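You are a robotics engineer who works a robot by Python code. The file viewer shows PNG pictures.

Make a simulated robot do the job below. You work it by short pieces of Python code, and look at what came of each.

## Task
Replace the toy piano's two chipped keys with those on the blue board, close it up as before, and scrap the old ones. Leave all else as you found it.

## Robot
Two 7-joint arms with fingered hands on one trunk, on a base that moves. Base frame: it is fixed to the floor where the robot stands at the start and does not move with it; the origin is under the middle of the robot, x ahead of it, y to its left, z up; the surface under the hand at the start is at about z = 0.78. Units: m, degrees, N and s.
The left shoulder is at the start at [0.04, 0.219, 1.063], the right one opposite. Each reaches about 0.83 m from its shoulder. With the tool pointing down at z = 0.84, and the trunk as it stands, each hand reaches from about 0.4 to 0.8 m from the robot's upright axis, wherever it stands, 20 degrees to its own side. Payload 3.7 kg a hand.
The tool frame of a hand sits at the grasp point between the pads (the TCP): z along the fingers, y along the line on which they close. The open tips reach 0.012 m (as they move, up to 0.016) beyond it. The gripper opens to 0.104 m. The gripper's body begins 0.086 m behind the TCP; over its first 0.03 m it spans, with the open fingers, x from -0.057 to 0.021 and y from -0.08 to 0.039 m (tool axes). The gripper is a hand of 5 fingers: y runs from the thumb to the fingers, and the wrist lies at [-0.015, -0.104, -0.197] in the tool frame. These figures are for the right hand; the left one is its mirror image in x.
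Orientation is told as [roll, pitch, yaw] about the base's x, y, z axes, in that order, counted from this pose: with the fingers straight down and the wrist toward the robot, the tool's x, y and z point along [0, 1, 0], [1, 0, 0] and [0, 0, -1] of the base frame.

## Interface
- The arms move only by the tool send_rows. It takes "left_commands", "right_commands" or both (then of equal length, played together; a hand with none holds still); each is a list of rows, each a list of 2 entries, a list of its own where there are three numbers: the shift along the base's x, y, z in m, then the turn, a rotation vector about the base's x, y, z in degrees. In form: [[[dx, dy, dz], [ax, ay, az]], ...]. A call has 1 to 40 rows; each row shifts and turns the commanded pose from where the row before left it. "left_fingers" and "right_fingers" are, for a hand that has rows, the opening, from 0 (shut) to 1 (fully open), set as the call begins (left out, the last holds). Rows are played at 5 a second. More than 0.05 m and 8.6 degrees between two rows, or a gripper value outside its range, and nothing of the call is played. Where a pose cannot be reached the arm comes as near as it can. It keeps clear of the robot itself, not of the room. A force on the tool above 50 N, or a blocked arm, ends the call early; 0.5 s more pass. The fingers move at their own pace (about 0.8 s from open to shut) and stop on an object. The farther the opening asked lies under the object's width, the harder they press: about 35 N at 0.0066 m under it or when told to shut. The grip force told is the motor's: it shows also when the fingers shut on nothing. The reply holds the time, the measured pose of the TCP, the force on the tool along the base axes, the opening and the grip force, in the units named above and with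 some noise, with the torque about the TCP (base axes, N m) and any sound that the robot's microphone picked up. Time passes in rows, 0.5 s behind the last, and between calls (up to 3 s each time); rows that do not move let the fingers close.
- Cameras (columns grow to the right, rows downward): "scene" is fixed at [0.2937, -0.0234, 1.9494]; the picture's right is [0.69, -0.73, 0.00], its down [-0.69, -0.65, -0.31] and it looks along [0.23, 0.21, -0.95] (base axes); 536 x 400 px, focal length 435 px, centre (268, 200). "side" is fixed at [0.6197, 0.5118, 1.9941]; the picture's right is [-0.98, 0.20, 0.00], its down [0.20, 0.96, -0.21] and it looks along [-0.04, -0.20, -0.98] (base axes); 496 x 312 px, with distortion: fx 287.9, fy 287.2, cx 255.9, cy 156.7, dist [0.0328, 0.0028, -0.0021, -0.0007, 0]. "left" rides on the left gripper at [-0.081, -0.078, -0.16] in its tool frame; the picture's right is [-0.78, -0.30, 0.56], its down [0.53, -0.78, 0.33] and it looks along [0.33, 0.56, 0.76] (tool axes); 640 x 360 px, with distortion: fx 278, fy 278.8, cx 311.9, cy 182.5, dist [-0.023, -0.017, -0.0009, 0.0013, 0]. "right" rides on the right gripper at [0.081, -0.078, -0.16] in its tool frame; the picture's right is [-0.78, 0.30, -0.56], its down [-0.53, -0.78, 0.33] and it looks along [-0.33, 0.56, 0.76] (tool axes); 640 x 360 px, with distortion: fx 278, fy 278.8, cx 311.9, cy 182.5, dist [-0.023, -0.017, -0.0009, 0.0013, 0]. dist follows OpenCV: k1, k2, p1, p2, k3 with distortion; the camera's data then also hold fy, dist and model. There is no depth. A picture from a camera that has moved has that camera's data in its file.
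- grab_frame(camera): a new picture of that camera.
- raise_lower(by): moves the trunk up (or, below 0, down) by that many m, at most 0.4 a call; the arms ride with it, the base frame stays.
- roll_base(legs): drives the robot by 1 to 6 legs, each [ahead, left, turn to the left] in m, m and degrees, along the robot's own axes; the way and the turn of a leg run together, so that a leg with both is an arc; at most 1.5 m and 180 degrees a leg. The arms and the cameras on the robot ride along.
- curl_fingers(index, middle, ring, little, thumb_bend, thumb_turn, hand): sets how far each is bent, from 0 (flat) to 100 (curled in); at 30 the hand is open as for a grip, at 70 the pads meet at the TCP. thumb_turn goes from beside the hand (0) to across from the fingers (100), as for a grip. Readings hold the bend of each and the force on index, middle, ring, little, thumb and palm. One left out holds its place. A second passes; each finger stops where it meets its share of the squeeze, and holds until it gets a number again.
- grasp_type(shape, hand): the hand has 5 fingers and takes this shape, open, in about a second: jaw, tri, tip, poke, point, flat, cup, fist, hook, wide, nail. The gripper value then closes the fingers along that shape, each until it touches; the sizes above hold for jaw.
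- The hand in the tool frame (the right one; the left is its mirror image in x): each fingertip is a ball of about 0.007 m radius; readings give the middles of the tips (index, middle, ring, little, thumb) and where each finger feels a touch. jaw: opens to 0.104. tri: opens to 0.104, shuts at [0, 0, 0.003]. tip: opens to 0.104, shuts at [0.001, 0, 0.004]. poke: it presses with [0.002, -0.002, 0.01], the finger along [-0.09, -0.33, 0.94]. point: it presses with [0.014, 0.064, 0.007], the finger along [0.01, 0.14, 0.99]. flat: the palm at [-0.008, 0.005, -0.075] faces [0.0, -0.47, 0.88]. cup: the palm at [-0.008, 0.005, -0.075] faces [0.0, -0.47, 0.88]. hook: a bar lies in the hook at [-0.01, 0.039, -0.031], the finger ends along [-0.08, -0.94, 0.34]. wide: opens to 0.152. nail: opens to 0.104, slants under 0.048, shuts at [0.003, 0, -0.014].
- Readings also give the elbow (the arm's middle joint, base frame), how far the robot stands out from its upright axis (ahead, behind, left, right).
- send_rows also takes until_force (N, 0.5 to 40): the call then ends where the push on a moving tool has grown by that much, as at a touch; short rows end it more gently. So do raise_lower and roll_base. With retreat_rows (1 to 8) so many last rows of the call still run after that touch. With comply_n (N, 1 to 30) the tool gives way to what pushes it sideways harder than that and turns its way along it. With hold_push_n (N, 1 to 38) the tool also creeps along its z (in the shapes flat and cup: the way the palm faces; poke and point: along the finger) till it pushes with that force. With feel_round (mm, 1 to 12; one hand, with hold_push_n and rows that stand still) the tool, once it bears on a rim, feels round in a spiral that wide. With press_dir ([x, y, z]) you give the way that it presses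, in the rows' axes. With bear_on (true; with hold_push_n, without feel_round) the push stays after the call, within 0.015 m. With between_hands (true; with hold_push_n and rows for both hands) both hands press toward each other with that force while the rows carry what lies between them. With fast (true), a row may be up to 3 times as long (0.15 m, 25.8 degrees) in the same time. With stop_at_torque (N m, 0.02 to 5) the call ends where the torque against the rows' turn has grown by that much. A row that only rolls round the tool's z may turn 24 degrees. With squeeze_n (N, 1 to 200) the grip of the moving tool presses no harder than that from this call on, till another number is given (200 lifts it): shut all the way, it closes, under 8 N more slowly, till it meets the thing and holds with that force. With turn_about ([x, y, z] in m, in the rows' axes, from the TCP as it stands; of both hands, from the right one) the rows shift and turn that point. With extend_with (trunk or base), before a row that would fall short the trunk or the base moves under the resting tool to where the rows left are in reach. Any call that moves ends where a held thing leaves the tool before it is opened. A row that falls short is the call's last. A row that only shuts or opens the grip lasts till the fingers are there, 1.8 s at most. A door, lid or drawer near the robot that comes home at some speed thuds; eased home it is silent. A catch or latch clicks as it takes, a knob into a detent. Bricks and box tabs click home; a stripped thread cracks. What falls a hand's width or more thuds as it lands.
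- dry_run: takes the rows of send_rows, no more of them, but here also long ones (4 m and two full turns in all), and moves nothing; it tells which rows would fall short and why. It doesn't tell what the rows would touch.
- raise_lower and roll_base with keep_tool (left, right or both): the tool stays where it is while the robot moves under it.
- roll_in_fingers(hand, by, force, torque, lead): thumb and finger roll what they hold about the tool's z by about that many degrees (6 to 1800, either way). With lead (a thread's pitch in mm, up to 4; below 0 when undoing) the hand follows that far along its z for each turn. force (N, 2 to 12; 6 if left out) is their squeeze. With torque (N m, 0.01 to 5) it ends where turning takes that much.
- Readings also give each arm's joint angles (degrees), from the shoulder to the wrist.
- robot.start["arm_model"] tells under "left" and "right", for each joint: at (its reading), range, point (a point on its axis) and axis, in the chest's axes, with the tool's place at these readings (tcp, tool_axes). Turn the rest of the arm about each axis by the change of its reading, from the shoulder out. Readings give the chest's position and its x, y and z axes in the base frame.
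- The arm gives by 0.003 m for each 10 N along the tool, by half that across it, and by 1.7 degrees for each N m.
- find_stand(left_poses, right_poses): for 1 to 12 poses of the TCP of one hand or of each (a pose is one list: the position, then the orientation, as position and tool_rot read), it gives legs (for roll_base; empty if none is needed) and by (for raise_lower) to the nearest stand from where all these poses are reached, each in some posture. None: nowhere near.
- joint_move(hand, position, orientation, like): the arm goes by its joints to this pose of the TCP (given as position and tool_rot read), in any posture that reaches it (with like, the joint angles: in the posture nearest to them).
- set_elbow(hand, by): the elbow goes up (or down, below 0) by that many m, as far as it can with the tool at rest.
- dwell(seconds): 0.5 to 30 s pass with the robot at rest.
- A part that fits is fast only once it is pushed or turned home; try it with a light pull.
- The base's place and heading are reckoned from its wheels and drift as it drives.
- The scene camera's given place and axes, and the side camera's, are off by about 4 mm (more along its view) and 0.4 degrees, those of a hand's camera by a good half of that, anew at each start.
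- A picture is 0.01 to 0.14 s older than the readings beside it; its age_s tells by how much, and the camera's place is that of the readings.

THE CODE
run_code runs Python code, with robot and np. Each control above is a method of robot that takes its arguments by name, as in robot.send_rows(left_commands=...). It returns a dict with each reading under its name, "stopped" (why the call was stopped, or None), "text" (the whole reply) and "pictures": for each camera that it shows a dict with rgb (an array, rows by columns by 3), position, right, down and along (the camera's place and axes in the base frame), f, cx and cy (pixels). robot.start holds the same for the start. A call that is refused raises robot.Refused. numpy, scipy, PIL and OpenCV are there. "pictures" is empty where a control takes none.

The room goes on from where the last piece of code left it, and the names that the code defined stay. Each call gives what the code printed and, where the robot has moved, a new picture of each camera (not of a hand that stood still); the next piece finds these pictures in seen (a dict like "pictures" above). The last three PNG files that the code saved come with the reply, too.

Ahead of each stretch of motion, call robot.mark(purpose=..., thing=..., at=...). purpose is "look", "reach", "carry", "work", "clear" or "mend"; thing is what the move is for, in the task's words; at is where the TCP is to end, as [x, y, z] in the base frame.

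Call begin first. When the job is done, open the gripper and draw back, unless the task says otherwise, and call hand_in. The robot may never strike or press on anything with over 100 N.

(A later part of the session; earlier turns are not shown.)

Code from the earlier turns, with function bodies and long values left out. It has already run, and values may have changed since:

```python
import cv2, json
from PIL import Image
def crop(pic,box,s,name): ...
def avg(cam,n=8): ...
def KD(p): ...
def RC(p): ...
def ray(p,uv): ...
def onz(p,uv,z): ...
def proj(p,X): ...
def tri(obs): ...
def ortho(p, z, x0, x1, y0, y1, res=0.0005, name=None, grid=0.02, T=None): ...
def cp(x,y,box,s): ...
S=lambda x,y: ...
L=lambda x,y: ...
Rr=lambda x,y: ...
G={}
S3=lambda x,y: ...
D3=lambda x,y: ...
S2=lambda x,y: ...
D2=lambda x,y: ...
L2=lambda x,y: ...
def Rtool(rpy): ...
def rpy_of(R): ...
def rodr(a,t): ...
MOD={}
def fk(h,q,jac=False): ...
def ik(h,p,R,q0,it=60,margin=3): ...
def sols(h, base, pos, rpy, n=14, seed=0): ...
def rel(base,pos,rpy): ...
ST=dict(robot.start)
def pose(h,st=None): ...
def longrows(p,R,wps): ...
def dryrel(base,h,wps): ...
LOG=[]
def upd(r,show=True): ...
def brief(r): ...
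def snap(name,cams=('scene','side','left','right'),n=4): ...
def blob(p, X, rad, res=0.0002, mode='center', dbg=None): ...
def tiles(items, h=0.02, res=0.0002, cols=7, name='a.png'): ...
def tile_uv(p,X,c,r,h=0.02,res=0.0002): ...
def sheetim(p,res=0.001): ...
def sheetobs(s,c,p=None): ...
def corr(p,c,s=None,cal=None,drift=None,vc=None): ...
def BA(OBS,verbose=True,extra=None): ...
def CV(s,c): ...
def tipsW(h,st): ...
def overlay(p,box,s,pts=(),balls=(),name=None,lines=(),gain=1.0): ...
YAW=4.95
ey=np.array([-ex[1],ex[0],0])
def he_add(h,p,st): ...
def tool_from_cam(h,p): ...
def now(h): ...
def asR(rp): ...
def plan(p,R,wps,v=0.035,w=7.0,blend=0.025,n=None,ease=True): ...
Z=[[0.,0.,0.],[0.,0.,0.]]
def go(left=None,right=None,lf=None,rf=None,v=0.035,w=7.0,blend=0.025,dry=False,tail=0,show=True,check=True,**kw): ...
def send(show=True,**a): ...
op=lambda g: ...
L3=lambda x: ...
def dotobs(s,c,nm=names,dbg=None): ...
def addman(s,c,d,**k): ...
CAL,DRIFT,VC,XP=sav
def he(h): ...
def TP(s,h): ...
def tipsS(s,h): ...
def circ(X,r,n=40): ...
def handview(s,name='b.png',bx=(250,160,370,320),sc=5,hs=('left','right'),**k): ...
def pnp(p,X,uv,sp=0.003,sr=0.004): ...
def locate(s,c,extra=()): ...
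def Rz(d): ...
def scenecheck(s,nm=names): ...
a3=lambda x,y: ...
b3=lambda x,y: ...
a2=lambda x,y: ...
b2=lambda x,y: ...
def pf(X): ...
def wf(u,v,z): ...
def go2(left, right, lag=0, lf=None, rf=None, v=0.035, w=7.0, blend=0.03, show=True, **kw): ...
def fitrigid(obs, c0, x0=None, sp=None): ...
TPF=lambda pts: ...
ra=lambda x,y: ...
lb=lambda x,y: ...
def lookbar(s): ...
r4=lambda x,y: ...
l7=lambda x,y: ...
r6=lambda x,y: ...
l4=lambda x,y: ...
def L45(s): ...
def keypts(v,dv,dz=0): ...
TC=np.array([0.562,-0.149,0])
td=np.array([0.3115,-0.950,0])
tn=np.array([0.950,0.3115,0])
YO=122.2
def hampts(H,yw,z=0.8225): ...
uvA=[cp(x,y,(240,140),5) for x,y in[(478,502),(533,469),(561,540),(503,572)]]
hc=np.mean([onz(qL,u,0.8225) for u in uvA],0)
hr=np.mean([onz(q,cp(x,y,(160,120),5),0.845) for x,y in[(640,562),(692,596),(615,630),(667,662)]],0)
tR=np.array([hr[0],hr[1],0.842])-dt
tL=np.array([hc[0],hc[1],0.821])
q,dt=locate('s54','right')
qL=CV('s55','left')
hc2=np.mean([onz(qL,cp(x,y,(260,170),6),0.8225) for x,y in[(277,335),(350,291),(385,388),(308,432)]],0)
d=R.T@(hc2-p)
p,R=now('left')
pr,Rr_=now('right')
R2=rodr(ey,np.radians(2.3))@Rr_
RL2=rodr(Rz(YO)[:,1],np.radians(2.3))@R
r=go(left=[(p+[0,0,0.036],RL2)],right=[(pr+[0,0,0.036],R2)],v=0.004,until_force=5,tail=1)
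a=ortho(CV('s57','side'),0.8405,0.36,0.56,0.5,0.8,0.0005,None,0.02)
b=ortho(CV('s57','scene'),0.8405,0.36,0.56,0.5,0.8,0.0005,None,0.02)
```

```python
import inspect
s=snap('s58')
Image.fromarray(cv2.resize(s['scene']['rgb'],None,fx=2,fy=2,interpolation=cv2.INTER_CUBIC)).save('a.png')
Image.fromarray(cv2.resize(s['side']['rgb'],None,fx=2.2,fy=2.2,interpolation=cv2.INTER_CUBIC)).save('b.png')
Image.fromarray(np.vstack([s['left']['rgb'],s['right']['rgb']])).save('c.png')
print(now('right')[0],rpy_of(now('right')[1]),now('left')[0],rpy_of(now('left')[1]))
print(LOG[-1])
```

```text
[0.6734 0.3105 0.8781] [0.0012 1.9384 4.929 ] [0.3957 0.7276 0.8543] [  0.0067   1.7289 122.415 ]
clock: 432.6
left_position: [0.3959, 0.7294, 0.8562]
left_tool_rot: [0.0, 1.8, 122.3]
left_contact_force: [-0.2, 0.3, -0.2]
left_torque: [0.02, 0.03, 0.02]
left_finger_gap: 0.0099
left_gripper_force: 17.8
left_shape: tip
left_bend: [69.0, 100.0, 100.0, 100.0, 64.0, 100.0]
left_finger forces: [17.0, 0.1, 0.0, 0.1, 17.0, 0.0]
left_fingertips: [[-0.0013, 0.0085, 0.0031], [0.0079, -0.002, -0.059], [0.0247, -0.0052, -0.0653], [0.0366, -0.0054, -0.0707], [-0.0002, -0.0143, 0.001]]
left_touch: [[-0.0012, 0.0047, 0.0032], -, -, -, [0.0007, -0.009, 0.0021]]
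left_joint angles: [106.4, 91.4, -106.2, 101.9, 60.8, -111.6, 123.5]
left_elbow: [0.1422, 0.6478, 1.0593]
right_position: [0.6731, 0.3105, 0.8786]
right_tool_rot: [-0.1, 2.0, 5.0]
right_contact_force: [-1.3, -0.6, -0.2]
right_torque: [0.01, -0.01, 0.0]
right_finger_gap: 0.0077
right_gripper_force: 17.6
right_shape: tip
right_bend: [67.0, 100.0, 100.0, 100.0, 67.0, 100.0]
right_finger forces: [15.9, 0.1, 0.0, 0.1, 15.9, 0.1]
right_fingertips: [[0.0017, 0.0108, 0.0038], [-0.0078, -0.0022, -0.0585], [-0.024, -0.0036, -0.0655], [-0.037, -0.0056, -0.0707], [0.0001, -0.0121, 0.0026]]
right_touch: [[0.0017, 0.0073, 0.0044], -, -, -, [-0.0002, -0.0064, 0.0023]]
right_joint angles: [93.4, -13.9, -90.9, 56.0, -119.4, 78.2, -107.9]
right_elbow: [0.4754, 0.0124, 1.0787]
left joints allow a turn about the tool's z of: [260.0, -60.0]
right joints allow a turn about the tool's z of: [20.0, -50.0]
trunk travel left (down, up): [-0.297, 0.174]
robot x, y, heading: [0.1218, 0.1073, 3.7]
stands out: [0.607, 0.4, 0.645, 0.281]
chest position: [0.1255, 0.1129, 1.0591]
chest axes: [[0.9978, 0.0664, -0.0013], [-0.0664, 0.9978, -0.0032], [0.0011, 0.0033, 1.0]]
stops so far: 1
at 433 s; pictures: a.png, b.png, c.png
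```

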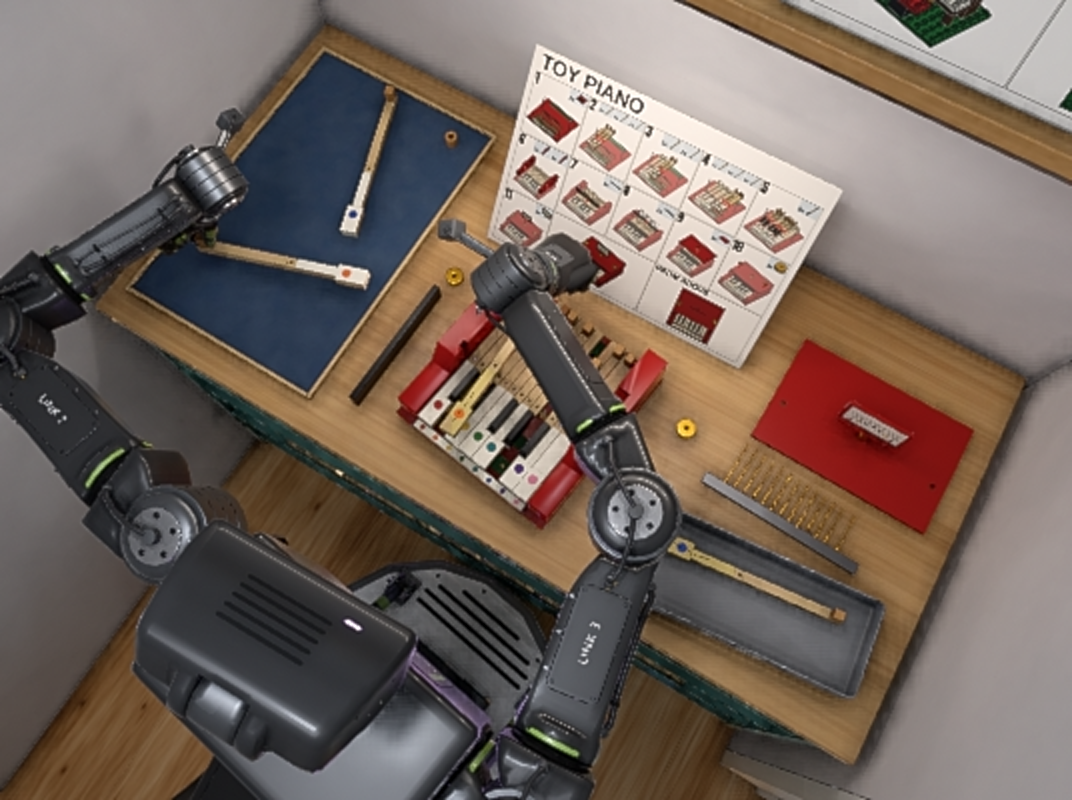

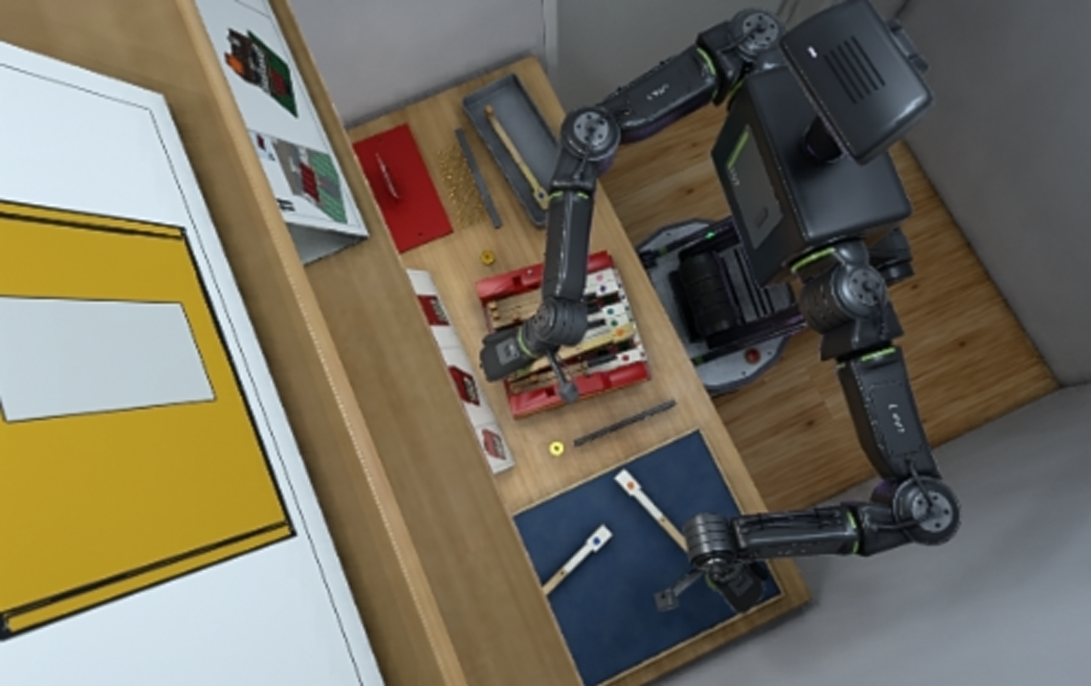

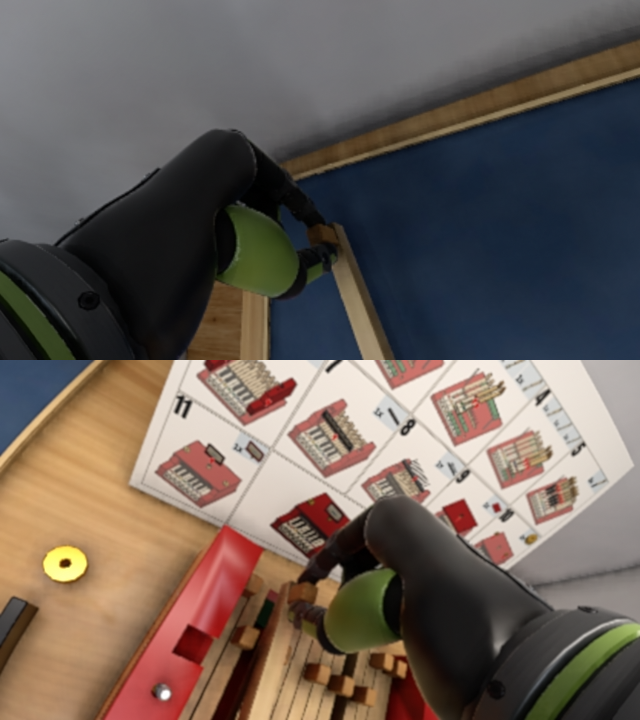

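```python
for k,v in XP.items(): print(k,np.round(v,4),np.round(pf(v),4))
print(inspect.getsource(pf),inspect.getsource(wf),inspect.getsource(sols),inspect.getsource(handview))
print(G)
```

```text
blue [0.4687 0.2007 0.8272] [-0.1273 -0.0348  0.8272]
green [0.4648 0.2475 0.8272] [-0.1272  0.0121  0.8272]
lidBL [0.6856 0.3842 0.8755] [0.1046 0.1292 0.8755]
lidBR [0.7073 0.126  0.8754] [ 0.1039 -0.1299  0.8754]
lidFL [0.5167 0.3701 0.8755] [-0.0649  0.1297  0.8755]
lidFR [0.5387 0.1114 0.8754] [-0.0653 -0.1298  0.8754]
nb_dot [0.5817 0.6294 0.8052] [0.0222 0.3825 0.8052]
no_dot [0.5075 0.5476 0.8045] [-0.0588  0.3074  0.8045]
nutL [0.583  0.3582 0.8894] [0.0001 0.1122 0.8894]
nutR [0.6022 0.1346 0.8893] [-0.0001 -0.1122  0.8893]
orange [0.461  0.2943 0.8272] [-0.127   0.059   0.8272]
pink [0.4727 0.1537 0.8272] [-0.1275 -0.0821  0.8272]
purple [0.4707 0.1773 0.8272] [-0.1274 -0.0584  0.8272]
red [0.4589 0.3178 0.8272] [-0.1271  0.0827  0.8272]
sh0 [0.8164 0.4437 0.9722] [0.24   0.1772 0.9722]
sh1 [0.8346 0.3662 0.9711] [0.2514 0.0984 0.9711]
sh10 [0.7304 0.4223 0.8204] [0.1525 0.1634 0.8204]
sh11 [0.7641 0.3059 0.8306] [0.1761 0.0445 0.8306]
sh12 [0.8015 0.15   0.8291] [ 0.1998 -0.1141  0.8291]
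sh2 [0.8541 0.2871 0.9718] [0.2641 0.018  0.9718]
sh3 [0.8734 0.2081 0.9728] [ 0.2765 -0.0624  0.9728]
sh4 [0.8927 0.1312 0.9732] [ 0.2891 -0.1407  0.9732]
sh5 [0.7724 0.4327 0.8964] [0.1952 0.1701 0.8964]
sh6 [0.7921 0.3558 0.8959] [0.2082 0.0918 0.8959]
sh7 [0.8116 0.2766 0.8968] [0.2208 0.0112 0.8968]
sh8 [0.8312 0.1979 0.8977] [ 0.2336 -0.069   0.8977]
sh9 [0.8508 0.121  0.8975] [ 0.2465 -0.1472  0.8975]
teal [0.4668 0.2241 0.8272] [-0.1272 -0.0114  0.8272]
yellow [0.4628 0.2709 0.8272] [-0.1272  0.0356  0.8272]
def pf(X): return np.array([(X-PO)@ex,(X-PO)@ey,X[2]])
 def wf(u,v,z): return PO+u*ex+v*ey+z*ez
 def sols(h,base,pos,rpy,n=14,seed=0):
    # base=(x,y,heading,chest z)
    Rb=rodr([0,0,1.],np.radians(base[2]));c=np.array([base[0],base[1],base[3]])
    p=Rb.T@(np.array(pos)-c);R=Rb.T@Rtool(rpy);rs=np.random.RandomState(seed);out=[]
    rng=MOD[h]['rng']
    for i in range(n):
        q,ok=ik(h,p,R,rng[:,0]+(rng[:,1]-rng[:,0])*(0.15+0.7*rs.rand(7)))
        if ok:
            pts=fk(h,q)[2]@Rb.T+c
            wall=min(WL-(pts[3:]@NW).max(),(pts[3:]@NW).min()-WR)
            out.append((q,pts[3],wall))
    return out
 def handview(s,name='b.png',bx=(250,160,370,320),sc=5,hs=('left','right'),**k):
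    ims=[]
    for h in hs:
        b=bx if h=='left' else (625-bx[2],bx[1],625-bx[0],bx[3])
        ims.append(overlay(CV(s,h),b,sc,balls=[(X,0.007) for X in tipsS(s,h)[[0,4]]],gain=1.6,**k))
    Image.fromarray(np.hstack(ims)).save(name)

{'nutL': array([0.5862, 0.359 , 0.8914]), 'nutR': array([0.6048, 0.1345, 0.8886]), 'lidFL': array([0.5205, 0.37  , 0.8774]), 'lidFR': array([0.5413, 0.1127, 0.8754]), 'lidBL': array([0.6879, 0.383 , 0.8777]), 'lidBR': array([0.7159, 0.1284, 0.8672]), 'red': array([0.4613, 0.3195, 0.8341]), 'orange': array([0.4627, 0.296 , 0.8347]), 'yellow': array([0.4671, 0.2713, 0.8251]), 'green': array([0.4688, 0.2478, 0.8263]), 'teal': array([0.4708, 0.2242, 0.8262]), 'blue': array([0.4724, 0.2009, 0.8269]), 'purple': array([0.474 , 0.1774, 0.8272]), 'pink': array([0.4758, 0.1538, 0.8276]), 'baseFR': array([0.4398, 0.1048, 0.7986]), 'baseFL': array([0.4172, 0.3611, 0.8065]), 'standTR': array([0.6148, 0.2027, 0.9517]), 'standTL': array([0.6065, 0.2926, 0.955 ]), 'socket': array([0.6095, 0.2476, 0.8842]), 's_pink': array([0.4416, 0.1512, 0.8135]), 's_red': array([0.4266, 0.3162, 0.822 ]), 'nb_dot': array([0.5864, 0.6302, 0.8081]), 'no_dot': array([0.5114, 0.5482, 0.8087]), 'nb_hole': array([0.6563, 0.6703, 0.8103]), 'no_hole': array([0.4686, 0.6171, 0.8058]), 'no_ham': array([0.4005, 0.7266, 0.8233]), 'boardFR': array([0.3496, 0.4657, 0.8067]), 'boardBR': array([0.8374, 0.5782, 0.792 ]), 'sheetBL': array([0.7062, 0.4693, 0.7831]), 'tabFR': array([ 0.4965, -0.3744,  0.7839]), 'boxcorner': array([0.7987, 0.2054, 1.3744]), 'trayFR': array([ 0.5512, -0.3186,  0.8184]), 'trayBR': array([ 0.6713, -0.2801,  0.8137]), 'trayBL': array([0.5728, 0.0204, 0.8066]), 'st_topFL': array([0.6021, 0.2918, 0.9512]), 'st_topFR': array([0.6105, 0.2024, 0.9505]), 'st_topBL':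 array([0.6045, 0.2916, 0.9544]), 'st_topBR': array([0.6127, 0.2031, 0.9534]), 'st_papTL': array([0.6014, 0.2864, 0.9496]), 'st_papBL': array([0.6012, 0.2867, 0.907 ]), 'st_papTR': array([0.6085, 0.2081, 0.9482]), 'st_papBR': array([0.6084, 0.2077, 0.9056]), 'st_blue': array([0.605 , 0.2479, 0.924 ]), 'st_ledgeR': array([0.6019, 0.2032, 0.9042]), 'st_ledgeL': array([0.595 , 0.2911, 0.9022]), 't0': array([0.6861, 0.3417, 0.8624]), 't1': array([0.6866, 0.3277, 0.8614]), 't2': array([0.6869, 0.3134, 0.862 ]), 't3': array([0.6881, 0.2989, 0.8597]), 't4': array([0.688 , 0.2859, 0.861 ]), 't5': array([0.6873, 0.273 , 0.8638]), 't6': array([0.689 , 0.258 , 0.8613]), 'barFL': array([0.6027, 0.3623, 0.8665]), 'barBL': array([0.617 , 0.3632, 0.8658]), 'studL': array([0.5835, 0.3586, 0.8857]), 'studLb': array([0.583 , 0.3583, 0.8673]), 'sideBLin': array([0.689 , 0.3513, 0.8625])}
at 433 s; pictures: none, as the robot has not moved
```

```python
pR,RR=now('right');pL,RL=now('left')
tg=TC+0.112*td-0.022*tn
Rt=Rz(-71.8-9.0)@RR
RW=[([pR[0],pR[1]-0.003,0.935],RR),([0.665,0.05,0.94],Rz(-25)@RR),([tg[0],tg[1],0.89],Rt),([tg[0],tg[1],0.832],Rt)]
RLt=Rz(4.95-120.5)@RL
hl=wf(0.0845,0.0583,0.905)+RLt[:,1]*0.0025
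LW=[([0.405,0.71,0.925],Rz(-4)@RL),([0.53,0.53,0.965],Rz(-57)@RL),([hl[0],hl[1],0.955],RLt),(hl,RLt)]
a=plan(pL,RL,LW,0.035,7,0.03);b=plan(pR,RR,RW,0.035,7,0.03);print(len(a),len(b),tg,hl)
N=max(len(a)+2,len(b));a=[Z]*2+a;a+=[Z]*(N-len(a));b+=[Z]*(N-len(b))
print(robot.dry_run(left_commands=a,right_commands=b)['text'])
```

```text
22 23 [ 0.576  -0.2623  0.    ] [0.6742 0.3121 0.9049]
every row is in reach
left fingertips at the last pose, as now bent (base frame): [[0.683, 0.313, 0.904], [0.674, 0.321, 0.966], [0.669, 0.337, 0.972], [0.668, 0.349, 0.978], [0.66, 0.311, 0.906]]
right fingertips at the last pose, as now bent (base frame): [[0.58, -0.271, 0.827], [0.568, -0.263, 0.89], [0.551, -0.265, 0.897], [0.539, -0.267, 0.903], [0.572, -0.249, 0.829]]
at 433 s; pictures: scene, side
```

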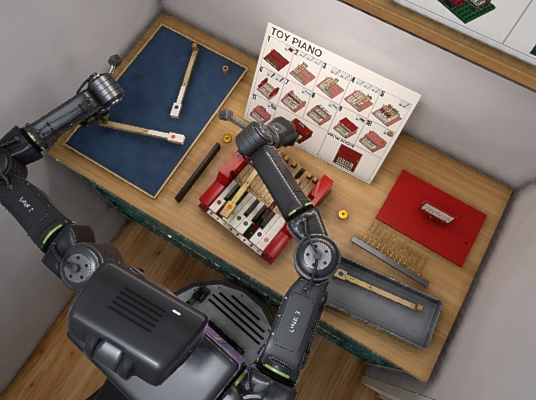

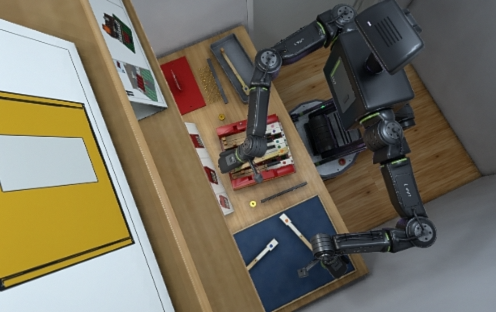

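```python
RW[-1]=([tg[0],tg[1],0.852],Rt)
robot.mark(purpose='carry',thing='old orange key to the scrap tray, new orange key to the piano',at=[float(tg[0]),float(tg[1]),0.8155])
r=go2(LW,RW,lag=-2,squeeze_n=18)
s=snap('s59')
ortho(CV('s59','scene'),0.835,0.42,0.72,-0.36,0.06,0.0005,'a.png')
ortho(CV('s59','scene'),0.89,-0.18,0.12,-0.13,0.13,0.0004,'b.png',T=TPF)
```

```text
t 441.2 stopped: None
  left [0.6746, 0.3122, 0.9079] [0.1, 2.2, 6.6] F [0.4, 1.3, -0.5] T [-0.02, -0.03, 0.01] gap 0.0095 gf 18.2 ff [16.6, 0.0, 0.0, 0.1, 16.7, 0.0] 
     q [-56.3, 146.4, 51.8, 98.7, 81.0, -53.4, 71.1] el [0.374, 0.5113, 1.2015]
  right [0.5753, -0.2608, 0.8521] [-0.2, 1.8, -75.9] F [-0.9, -0.9, -0.1] T [-0.07, -0.02, -0.03] gap 0.0076 gf 17.8 ff [17.5, 0.0, 0.0, 0.0, 17.6, 0.0] 
     q [102.5, 67.2, -106.0, 114.9, -116.1, 104.9, -55.8] el [0.3378, -0.3822, 1.0853]
  > left_touch: [[-0.0029, 0.0058, 0.0033], -, -, -, [-0.0023, -0.0079, 0.0023]]
  > right_touch: [[0.003, 0.0065, 0.0042], -, -, -, [0.0028, -0.0068, 0.0033]]
  > left joints allow a turn about the tool's z of: [80.0, -10.0]
  > right joints allow a turn about the tool's z of: [250.0, -90.0]
  > stops so far: 1
at 441 s; pictures: scene, right, left, side, a.png, b.png
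```

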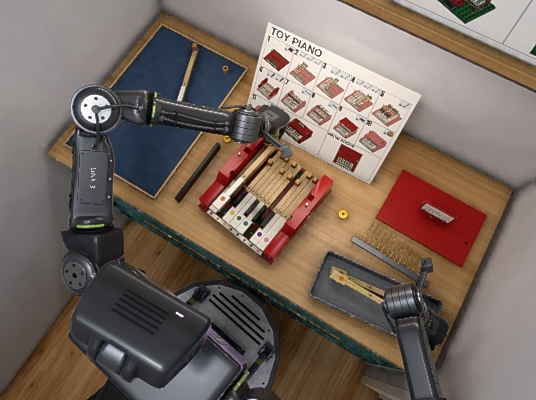

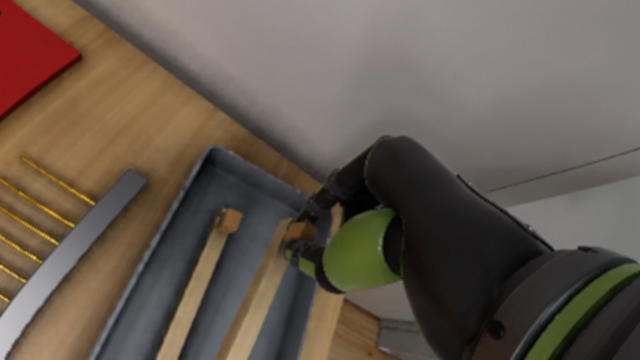

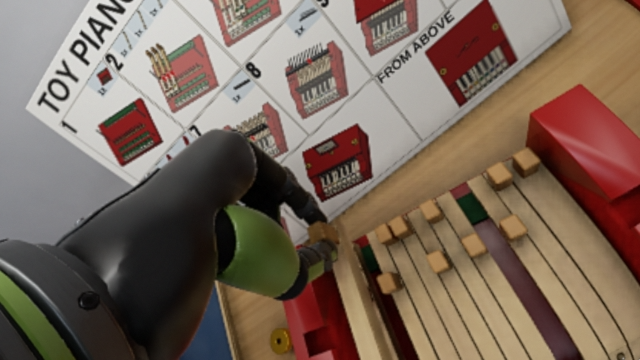

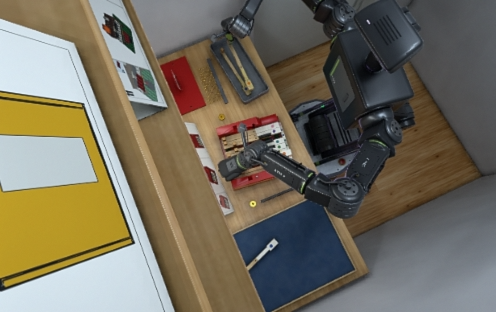

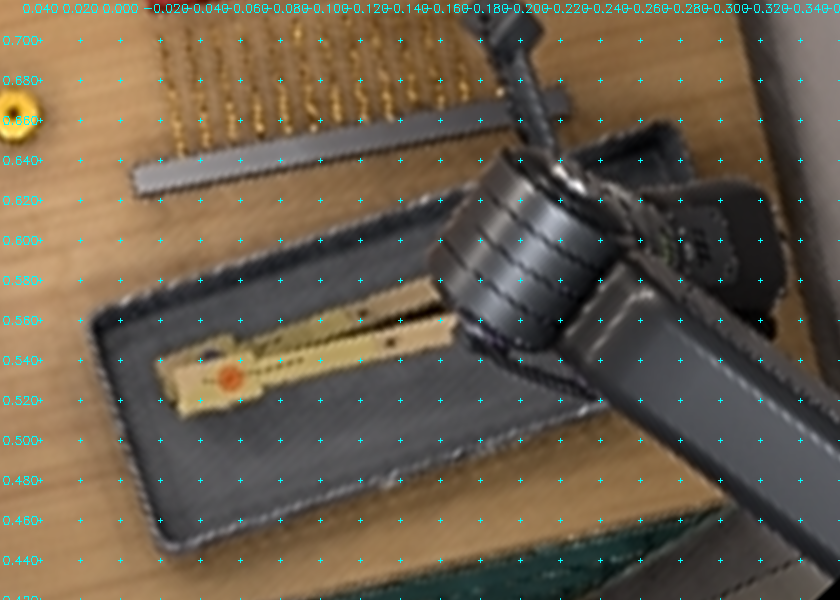

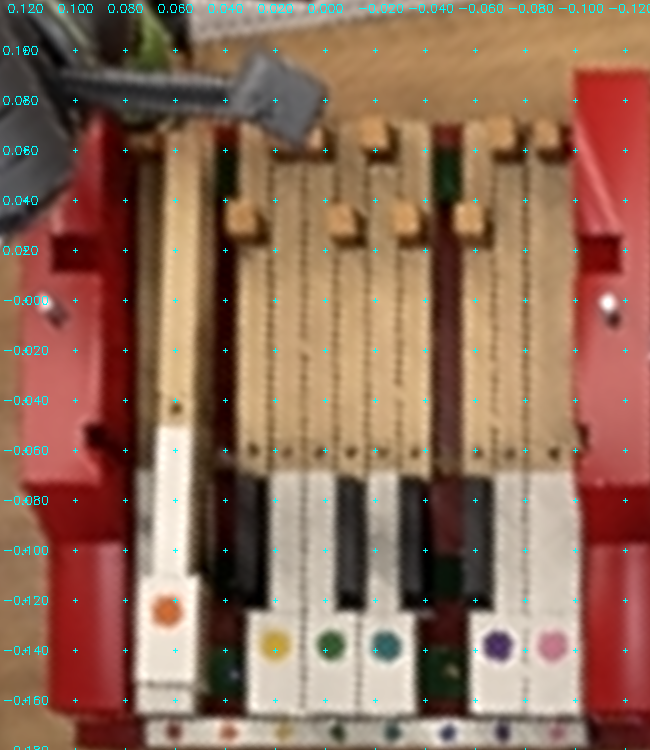

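```python
pR,RR=now('right')
R2=Rz(5)@RR
go(right=[([tg[0],tg[1],0.828],R2)],v=0.012,w=2.5,show=False)
r=send(right_commands=[[[0,0,-0.004],[0,0,0]]]*5,until_force=2.5)
```

```text
t 444.1 stopped: stopped in row 5 (right hand): the force on the tool changed by as much as was asked; the commanded pose now lies on the row's line, as far along as the tool got
  left [0.6747, 0.3123, 0.9078] [0.1, 2.2, 6.6] F [-0.7, 0.4, -0.7] T [0.03, -0.02, 0.02] gap 0.0095 gf 18.0 ff [15.6, 0.1, 0.1, 0.0, 15.6, 0.1] 
     q [-56.0, 146.4, 52.0, 98.5, 81.6, -53.7, 70.6] el [0.3732, 0.5106, 1.2011]
  right [0.5787, -0.262, 0.8145] [-0.1, 2.1, -70.8] F [1.6, -0.4, 0.7] T [-0.03, 0.04, 0.02] gap 0.0079 gf 17.9 ff [17.5, 0.1, 0.0, 0.0, 17.6, 0.0] 
     q [101.7, 67.7, -111.8, 115.3, -120.1, 97.3, -57.3] el [0.3364, -0.3838, 1.0786]
  > left_touch: [[-0.0022, 0.0062, 0.0045], -, -, -, [-0.004, -0.0086, 0.0013]]
  > right_touch: [[0.0031, 0.007, 0.0034], -, -, -, [0.0025, -0.0071, 0.0028]]
  > right joints allow a turn about the tool's z of: [260.0, -90.0]
  > stops so far: 1
  > stopped in row 5 (right hand): the force on the tool changed by as much as was asked; the commanded pose now lies on the row's line, as far along as the tool got
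at 444 s; pictures: scene, right, side
```

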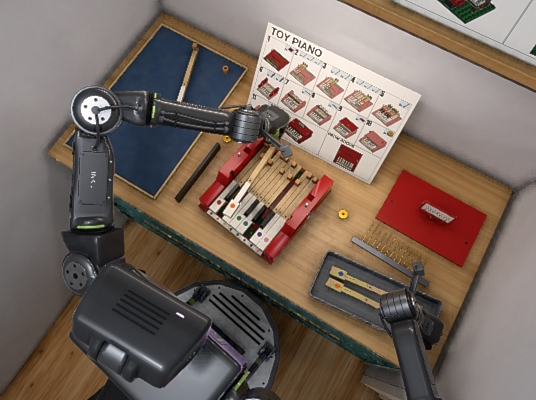

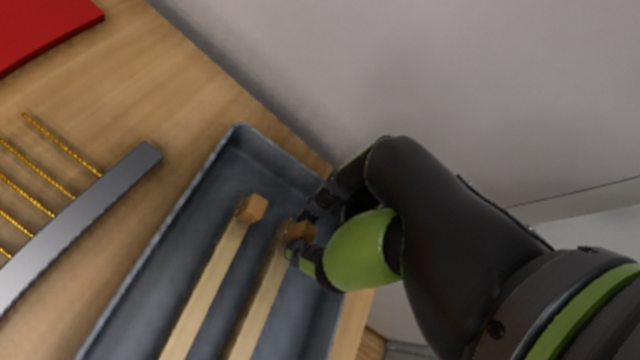

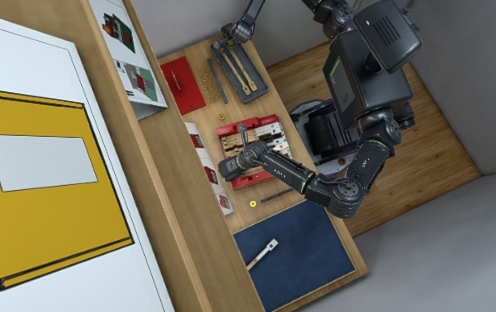

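```python
cpos=np.array([0.081,-0.078,-0.16]);cr=np.array([-0.78,0.30,-0.56]);cd=np.array([-0.53,-0.78,0.33]);ca=np.array([-0.33,0.56,0.76])
def camview(p,R,X):
    d=R.T@(X-(p+R@cpos));return np.array([312+278*d@cr/(d@ca),182+278*d@cd/(d@ca)]),np.linalg.norm(d)
base=(0.1218,0.1073,3.7,1.059)
q0=np.array(ST['right_joint angles'])
for yaw in (15,30,45,60):
  for pit in (0,15):
    for (u,v,z) in ((-0.14,-0.04,0.90),(-0.14,-0.09,0.90),(-0.10,-0.09,0.90),(-0.17,-0.06,0.90)):
        R=Rz(yaw)@Rtool([0,pit,0]);p=wf(u,v,z)
        S=sols('right',base,p,rpy_of(R),n=8)
        if not S: print(yaw,pit,u,v,'none');continue
        c=pf(p+R@cpos)
        a=[camview(p,R,X) for X in (wf(-0.14,0.0587,0.85),wf(-0.0455,0.0587,0.85),wf(-0.14,-0.036,0.85),wf(-0.0455,-0.036,0.85))]
        b=min(S,key=lambda x:np.abs(x[0]-q0).sum())
        print(yaw,pit,u,v,'cam',c.round(3),[tuple(x[0].round().astype(int)) for x in a],round(a[0][1],3),b[0].round(),b[1].round(2))
print(MOD['right']['rng'])
```

```text
15 0 -0.14 -0.04 cam [-0.231  0.026  1.06 ] [(np.int64(176), np.int64(164)), (np.int64(248), np.int64(101)), (np.int64(271), np.int64(241)), (np.int64(319), np.int64(167))] 0.231 [ 120.    5. -104.  124. -107.   76.  -68.] [ 0.45 -0.1   1.21]
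15 0 -0.14 -0.09 cam [-0.231 -0.024  1.06 ] [(np.int64(117), np.int64(116)), (np.int64(206), np.int64(61)), (np.int64(223), np.int64(202)), (np.int64(283), np.int64(134))] 0.243 [ 114.   16. -101.  132. -112.   81.  -71.] [ 0.46 -0.16  1.18]
15 0 -0.1 -0.09 cam [-0.191 -0.024  1.06 ] [(np.int64(62), np.int64(151)), (np.int64(174), np.int64(81)), (np.int64(187), np.int64(244)), (np.int64(261), np.int64(159))] 0.231 [ 114.   17. -104.  125. -112.   76.  -78.] [ 0.46 -0.17  1.18]
15 0 -0.17 -0.06 cam [-0.261  0.006  1.06 ] [(np.int64(183), np.int64(123)), (np.int64(250), np.int64(72)), (np.int64(272), np.int64(200)), (np.int64(317), np.int64(137))] 0.248 [ 117.    7. -100.  131. -108.   82.  -64.] [ 0.46 -0.11  1.2 ]
15 15 -0.14 -0.04 cam [-0.188  0.034  1.075] [(np.int64(187), np.int64(149)), (np.int64(266), np.int64(76)), (np.int64(278), np.int64(227)), (np.int64(337), np.int64(150))] 0.231 [ 116.    7. -101.  113.  -92.   74.  -84.] [ 0.46 -0.11  1.19]
15 15 -0.14 -0.09 cam [-0.188 -0.016  1.075] [(np.int64(129), np.int64(99)), (np.int64(222), np.int64(30)), (np.int64(232), np.int64(188)), (np.int64(301), np.int64(113))] 0.242 [112.  17. -98. 121. -95.  79. -87.] [ 0.47 -0.17  1.17]
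15 15 -0.1 -0.09 cam [-0.148 -0.016  1.075] [(np.int64(79), np.int64(137)), (np.int64(187), np.int64(56)), (np.int64(196), np.int64(228)), (np.int64(275), np.int64(142))] 0.237 [ 111.   17. -100.  113.  -95.   76.  -94.] [ 0.47 -0.17  1.17]
15 15 -0.17 -0.06 cam [-0.218  0.014  1.075] [(np.int64(195), np.int64(104)), (np.int64(270), np.int64(40)), (np.int64(282), np.int64(185)), (np.int64(339), np.int64(116))] 0.242 [115.  10. -98. 121. -93.  78. -79.] [ 0.47 -0.13  1.19]
30 0 -0.14 -0.04 cam [-0.245  0.     1.06 ] [(np.int64(202), np.int64(146)), (np.int64(281), np.int64(110)), (np.int64(272), np.int64(240)), (np.int64(335), np.int64(184))] 0.242 [ 111.   12.  -99.  126. -114.   75.  -85.] [ 0.47 -0.14  1.17]
30 0 -0.14 -0.09 cam [-0.245 -0.05   1.06 ] [(np.int64(164), np.int64(95)), (np.int64(253), np.int64(69)), (np.int64(236), np.int64(191)), (np.int64(307), np.int64(145))] 0.259 [ 105.   23.  -95.  133. -116.   79.  -91.] [ 0.47 -0.2   1.14]
30 0 -0.1 -0.09 cam [-0.205 -0.05   1.06 ] [(np.int64(111), np.int64(111)), (np.int64(220), np.int64(78)), (np.int64(192), np.int64(219)), (np.int64(281), np.int64(162))] 0.245 [ 105.   24.  -97.  126. -116.   74.  -98.] [ 0.47 -0.2   1.14]
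30 0 -0.17 -0.06 cam [-0.275 -0.02   1.06 ] [(np.int64(218), np.int64(114)), (np.int64(289), np.int64(86)), (np.int64(282), np.int64(202)), (np.int64(339), np.int64(157))] 0.262 [ 109.   14.  -95.  133. -115.   80.  -82.] [ 0.47 -0.15  1.16]
30 15 -0.14 -0.04 cam [-0.205  0.019  1.075] [(np.int64(214), np.int64(129)), (np.int64(302), np.int64(85)), (np.int64(279), np.int64(226)), (np.int64(352), np.int64(169))] 0.237 [ 109.   10.  -96.  114.  -95.   75. -101.] [ 0.48 -0.13  1.16]
30 15 -0.14 -0.09 cam [-0.205 -0.031  1.075] [(np.int64(177), np.int64(73)), (np.int64(273), np.int64(36)), (np.int64(246), np.int64(177)), (np.int64(326), np.int64(125))] 0.251 [ 106.   20.  -93.  121.  -98.   79. -103.] [ 0.47 -0.18  1.14]
30 15 -0.1 -0.09 cam [-0.165 -0.031  1.075] [(np.int64(123), np.int64(94)), (np.int64(237), np.int64(50)), (np.int64(201), np.int64(205)), (np.int64(296), np.int64(145))] 0.243 [ 105.   20.  -95.  113.  -97.   77. -111.] [ 0.47 -0.18  1.14]
30 15 -0.17 -0.06 cam [-0.235 -0.001  1.075] [(np.int64(232), np.int64(92)), (np.int64(314), np.int64(55)), (np.int64(293), np.int64(187)), (np.int64(362), np.int64(138))] 0.251 [108.  13. -94. 122. -97.  78. -96.] [ 0.48 -0.14  1.16]
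45 0 -0.14 -0.04 cam [-0.252 -0.028  1.06 ] [(np.int64(230), np.int64(138)), (np.int64(310), np.int64(124)), (np.int64(273), np.int64(240)), (np.int64(347), np.int64(205))] 0.253 [ 101.   18.  -92.  126. -116.   72. -106.] [ 0.48 -0.17  1.12]
45 0 -0.14 -0.09 cam [-0.252 -0.078  1.06 ] [(np.int64(209), np.int64(88)), (np.int64(292), np.int64(84)), (np.int64(250), np.int64(185)), (np.int64(327), np.int64(162))] 0.274 [  96.   28.  -87.  132. -116.   75. -112.] [ 0.47 -0.22  1.09]
45 0 -0.1 -0.09 cam [-0.212 -0.078  1.06 ] [(np.int64(160), np.int64(90)), (np.int64(261), np.int64(86)), (np.int64(203), np.int64(199)), (np.int64(299), np.int64(170))] 0.261 [  96.   29.  -89.  125. -114.   70. -120.] [ 0.47 -0.23  1.09]
45 0 -0.17 -0.06 cam [-0.282 -0.048  1.06 ] [(np.int64(251), np.int64(114)), (np.int64(322), np.int64(106)), (np.int64(291), np.int64(206)), (np.int64(357), np.int64(180))] 0.275 [ 100.   20.  -89.  134. -117.   77. -103.] [ 0.48 -0.18  1.11]
45 15 -0.14 -0.04 cam [-0.218  0.     1.075] [(np.int64(243), np.int64(119)), (np.int64(333), np.int64(101)), (np.int64(280), np.int64(226)), (np.int64(363), np.int64(190))] 0.245 [ 103.   12.  -91.  113.  -97.   76. -118.] [ 0.48 -0.14  1.13]
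45 15 -0.14 -0.09 cam [-0.218 -0.05   1.075] [(np.int64(224), np.int64(62)), (np.int64(318), np.int64(53)), (np.int64(261), np.int64(170)), (np.int64(347), np.int64(143))] 0.262 [  99.   22.  -87.  120.  -98.   79. -121.] [ 0.48 -0.19  1.11]
45 15 -0.1 -0.09 cam [-0.178 -0.05   1.075] [(np.int64(172), np.int64(67)), (np.int64(282), np.int64(56)), (np.int64(213), np.int64(184)), (np.int64(314), np.int64(153))] 0.252 [  99.   22.  -89.  112.  -97.   77. -129.] [ 0.48 -0.19  1.11]
45 15 -0.17 -0.06 cam [-0.248 -0.02   1.075] [(np.int64(268), np.int64(91)), (np.int64(350), np.int64(78)), (np.int64(302), np.int64(192)), (np.int64(378), np.int64(164))] 0.261 [ 102.   15.  -89.  121.  -98.   79. -113.] [ 0.48 -0.16  1.12]
60 0 -0.14 -0.04 cam [-0.251 -0.058  1.06 ] [(np.int64(257), np.int64(137)), (np.int64(335), np.int64(144)), (np.int64(274), np.int64(239)), (np.int64(355), np.int64(227))] 0.264 [  93.   21.  -84.  124. -112.   69. -129.] [ 0.48 -0.19  1.07]
60 0 -0.14 -0.09 cam [-0.251 -0.108  1.06 ] [(np.int64(249), np.int64(91)), (np.int64(325), np.int64(105)), (np.int64(264), np.int64(183)), (np.int64(344), np.int64(181))] 0.29 [  88.   31.  -79.  130. -111.   72. -135.] [ 0.47 -0.24  1.05]
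60 0 -0.1 -0.09 cam [-0.211 -0.108  1.06 ] [(np.int64(207), np.int64(82)), (np.int64(297), np.int64(100)), (np.int64(218), np.int64(183)), (np.int64(314), np.int64(182))] 0.277 [  88.   31.  -80.  122. -108.   68. -143.] [ 0.47 -0.24  1.05]
60 0 -0.17 -0.06 cam [-0.281 -0.078  1.06 ] [(np.int64(282), np.int64(121)), (np.int64(350), np.int64(131)), (np.int64(299), np.int64(213)), (np.int64(370), np.int64(206))] 0.287 [  91.   24.  -82.  132. -114.   73. -125.] [ 0.48 -0.2   1.07]
60 15 -0.14 -0.04 cam [-0.226 -0.021  1.075] [(np.int64(272), np.int64(117)), (np.int64(359), np.int64(123)), (np.int64(281), np.int64(225)), (np.int64(369), np.int64(214))] 0.254 [  97.   14.  -86.  112.  -97.   77. -136.] [ 0.49 -0.15  1.1 ]
60 15 -0.14 -0.09 cam [-0.226 -0.071  1.075] [(np.int64(268), np.int64(63)), (np.int64(354), np.int64(77)), (np.int64(276), np.int64(167)), (np.int64(364), np.int64(165))] 0.273 [  93.   23.  -82.  119.  -97.   80. -139.] [ 0.48 -0.2   1.08]
60 15 -0.1 -0.09 cam [-0.186 -0.071  1.075] [(np.int64(222), np.int64(56)), (np.int64(321), np.int64(72)), (np.int64(229), np.int64(168)), (np.int64(330), np.int64(166))] 0.264 [  93.   22.  -82.  111.  -96.   79. -147.] [ 0.48 -0.19  1.08]
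60 15 -0.17 -0.06 cam [-0.256 -0.041  1.075] [(np.int64(301), np.int64(99)), (np.int64(379), np.int64(107)), (np.int64(310), np.int64(199)), (np.int64(389), np.int64(193))] 0.272 [  96.   17.  -84.  120.  -97.   79. -131.] [ 0.49 -0.16  1.09]
[[ -66.  170.]
 [ -23.  147.]
 [-147.  147.]
 [   2.  144.]
 [-164.  164.]
 [-115.  115.]
 [-172.  172.]]
at 444 s; pictures: none, as the robot has not moved
```

```python
pR,RR=now('right')
WP=wf(-0.145,-0.02,0.88);WR_=Rtool([0,0,15])
RW=[(pR+[0,0,0.075],RR),([0.50,0.0,0.93],Rtool([0,0,-20])),(wf(-0.145,-0.06,0.91),Rtool([0,0,10])),(WP,WR_)]
go(right=RW,dry=True)
robot.mark(purpose='clear',thing='old orange key in the tray',at=[float(x) for x in pR+[0,0,0.075]])
r=send(right_commands=[Z]*2,right_fingers=op(0.02),show=False)
print(ST['right_finger_gap'],ST['right_finger forces'])
```

```text
19 every row is in reach
right fingertips at the last pose, as now bent (base frame): [[0.462, 0.222, 0.876], [0.452, 0.208, 0.938], [0.454, 0.191, 0.945], [0.456, 0.179, 0.951], [0.439, 0.216, 0.877]]
0.0204 [0.0, 0.0, 0.0, 0.0, 0.0, 0.1]
at 446 s; pictures: scene, right, side
```

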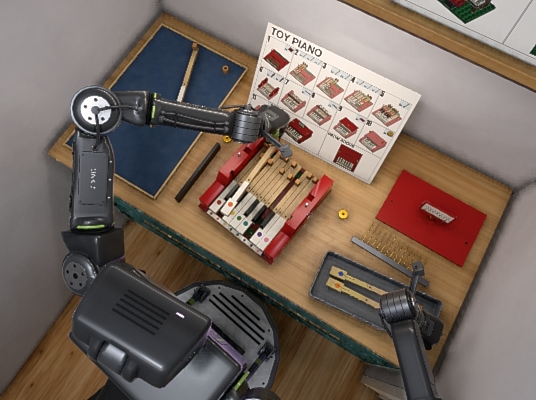

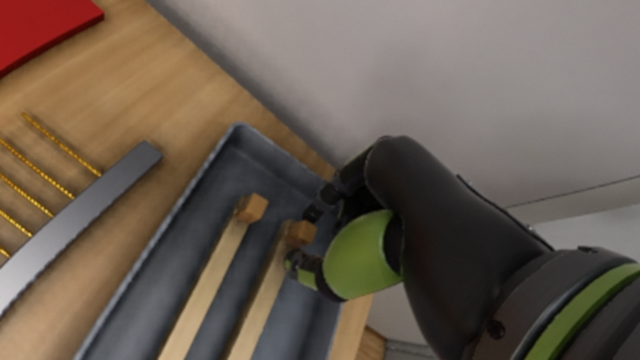

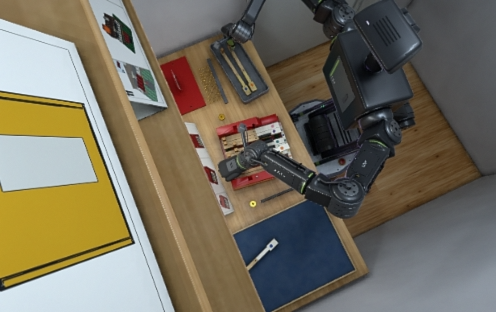

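```python
robot.mark(purpose='look',thing='new orange key and its slot',at=[float(x) for x in WP])
r=go(right=RW,blend=0.035)
s=snap('s60',n=6)
Image.fromarray(cv2.resize(s['right']['rgb'][0:300,40:440],None,fx=3,fy=3,interpolation=cv2.INTER_CUBIC)).save('a.png')
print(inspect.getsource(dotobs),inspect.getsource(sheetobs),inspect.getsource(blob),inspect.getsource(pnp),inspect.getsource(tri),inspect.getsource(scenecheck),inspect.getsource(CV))
```

```text
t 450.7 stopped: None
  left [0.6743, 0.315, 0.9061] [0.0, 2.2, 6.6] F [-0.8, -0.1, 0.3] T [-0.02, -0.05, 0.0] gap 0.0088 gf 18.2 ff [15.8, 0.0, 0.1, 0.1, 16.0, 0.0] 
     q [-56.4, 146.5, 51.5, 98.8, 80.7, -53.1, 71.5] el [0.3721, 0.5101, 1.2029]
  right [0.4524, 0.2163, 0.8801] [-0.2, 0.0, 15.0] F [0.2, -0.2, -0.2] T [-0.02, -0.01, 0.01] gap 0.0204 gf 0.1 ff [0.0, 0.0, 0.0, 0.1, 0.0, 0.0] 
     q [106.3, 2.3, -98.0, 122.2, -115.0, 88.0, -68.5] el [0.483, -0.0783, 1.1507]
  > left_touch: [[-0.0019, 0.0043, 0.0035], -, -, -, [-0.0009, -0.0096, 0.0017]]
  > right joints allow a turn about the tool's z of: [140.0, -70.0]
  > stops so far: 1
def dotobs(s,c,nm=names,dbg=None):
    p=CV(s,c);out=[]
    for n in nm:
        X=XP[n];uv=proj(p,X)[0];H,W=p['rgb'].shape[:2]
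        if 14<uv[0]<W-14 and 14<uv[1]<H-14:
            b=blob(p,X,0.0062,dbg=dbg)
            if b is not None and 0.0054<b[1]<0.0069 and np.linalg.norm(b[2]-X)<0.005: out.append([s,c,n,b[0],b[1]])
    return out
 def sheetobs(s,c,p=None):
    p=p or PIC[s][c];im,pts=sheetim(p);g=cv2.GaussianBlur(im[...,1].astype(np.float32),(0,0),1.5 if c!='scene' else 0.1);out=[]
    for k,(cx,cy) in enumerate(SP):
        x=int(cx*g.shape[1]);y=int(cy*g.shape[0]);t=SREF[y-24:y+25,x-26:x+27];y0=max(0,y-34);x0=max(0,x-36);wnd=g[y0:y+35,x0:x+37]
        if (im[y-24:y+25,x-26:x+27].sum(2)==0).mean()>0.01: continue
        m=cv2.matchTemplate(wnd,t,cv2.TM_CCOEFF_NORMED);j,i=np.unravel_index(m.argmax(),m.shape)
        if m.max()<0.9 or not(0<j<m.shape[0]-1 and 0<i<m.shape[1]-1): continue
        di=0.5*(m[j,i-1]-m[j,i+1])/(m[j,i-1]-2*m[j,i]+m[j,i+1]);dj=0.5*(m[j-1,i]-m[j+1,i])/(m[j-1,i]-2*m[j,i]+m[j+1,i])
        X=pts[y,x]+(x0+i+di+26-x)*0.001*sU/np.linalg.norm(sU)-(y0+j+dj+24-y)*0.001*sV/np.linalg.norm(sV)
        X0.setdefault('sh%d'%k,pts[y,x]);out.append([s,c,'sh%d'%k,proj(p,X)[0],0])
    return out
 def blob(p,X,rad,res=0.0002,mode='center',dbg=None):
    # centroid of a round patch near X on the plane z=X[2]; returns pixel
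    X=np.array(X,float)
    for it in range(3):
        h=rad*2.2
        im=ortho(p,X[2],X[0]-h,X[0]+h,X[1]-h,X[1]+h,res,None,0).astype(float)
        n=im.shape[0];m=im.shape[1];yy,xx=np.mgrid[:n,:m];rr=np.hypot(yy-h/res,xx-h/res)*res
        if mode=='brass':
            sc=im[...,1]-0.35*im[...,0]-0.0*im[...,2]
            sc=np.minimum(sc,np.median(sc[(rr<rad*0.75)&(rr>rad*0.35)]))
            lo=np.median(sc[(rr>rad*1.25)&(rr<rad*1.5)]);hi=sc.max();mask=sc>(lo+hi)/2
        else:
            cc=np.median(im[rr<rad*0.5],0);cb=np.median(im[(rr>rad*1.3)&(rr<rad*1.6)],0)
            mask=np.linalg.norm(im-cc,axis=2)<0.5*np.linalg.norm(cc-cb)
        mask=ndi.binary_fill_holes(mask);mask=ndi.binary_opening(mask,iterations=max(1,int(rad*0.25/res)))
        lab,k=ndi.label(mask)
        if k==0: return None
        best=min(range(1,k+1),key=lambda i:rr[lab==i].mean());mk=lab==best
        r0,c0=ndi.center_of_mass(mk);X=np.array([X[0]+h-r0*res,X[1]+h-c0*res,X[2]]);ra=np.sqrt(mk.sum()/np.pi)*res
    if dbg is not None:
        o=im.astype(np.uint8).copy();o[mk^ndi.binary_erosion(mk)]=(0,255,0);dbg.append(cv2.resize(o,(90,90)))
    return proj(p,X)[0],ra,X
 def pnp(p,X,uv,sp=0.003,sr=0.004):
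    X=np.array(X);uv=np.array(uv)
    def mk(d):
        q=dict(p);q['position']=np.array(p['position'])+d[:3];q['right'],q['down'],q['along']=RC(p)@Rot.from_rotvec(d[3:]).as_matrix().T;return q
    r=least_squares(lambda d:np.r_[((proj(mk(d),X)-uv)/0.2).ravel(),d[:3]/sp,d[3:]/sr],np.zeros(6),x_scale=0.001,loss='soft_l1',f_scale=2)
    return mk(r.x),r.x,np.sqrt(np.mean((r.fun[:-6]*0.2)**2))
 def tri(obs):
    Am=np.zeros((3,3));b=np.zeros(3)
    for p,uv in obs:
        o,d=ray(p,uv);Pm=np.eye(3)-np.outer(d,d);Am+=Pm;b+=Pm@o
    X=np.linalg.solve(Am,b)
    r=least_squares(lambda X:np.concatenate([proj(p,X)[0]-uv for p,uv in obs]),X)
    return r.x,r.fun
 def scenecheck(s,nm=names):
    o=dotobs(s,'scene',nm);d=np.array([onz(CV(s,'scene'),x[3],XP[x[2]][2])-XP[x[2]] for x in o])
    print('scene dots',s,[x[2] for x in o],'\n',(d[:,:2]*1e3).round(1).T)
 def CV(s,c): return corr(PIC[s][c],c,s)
at 451 s; pictures: scene, right, side, a.png
```

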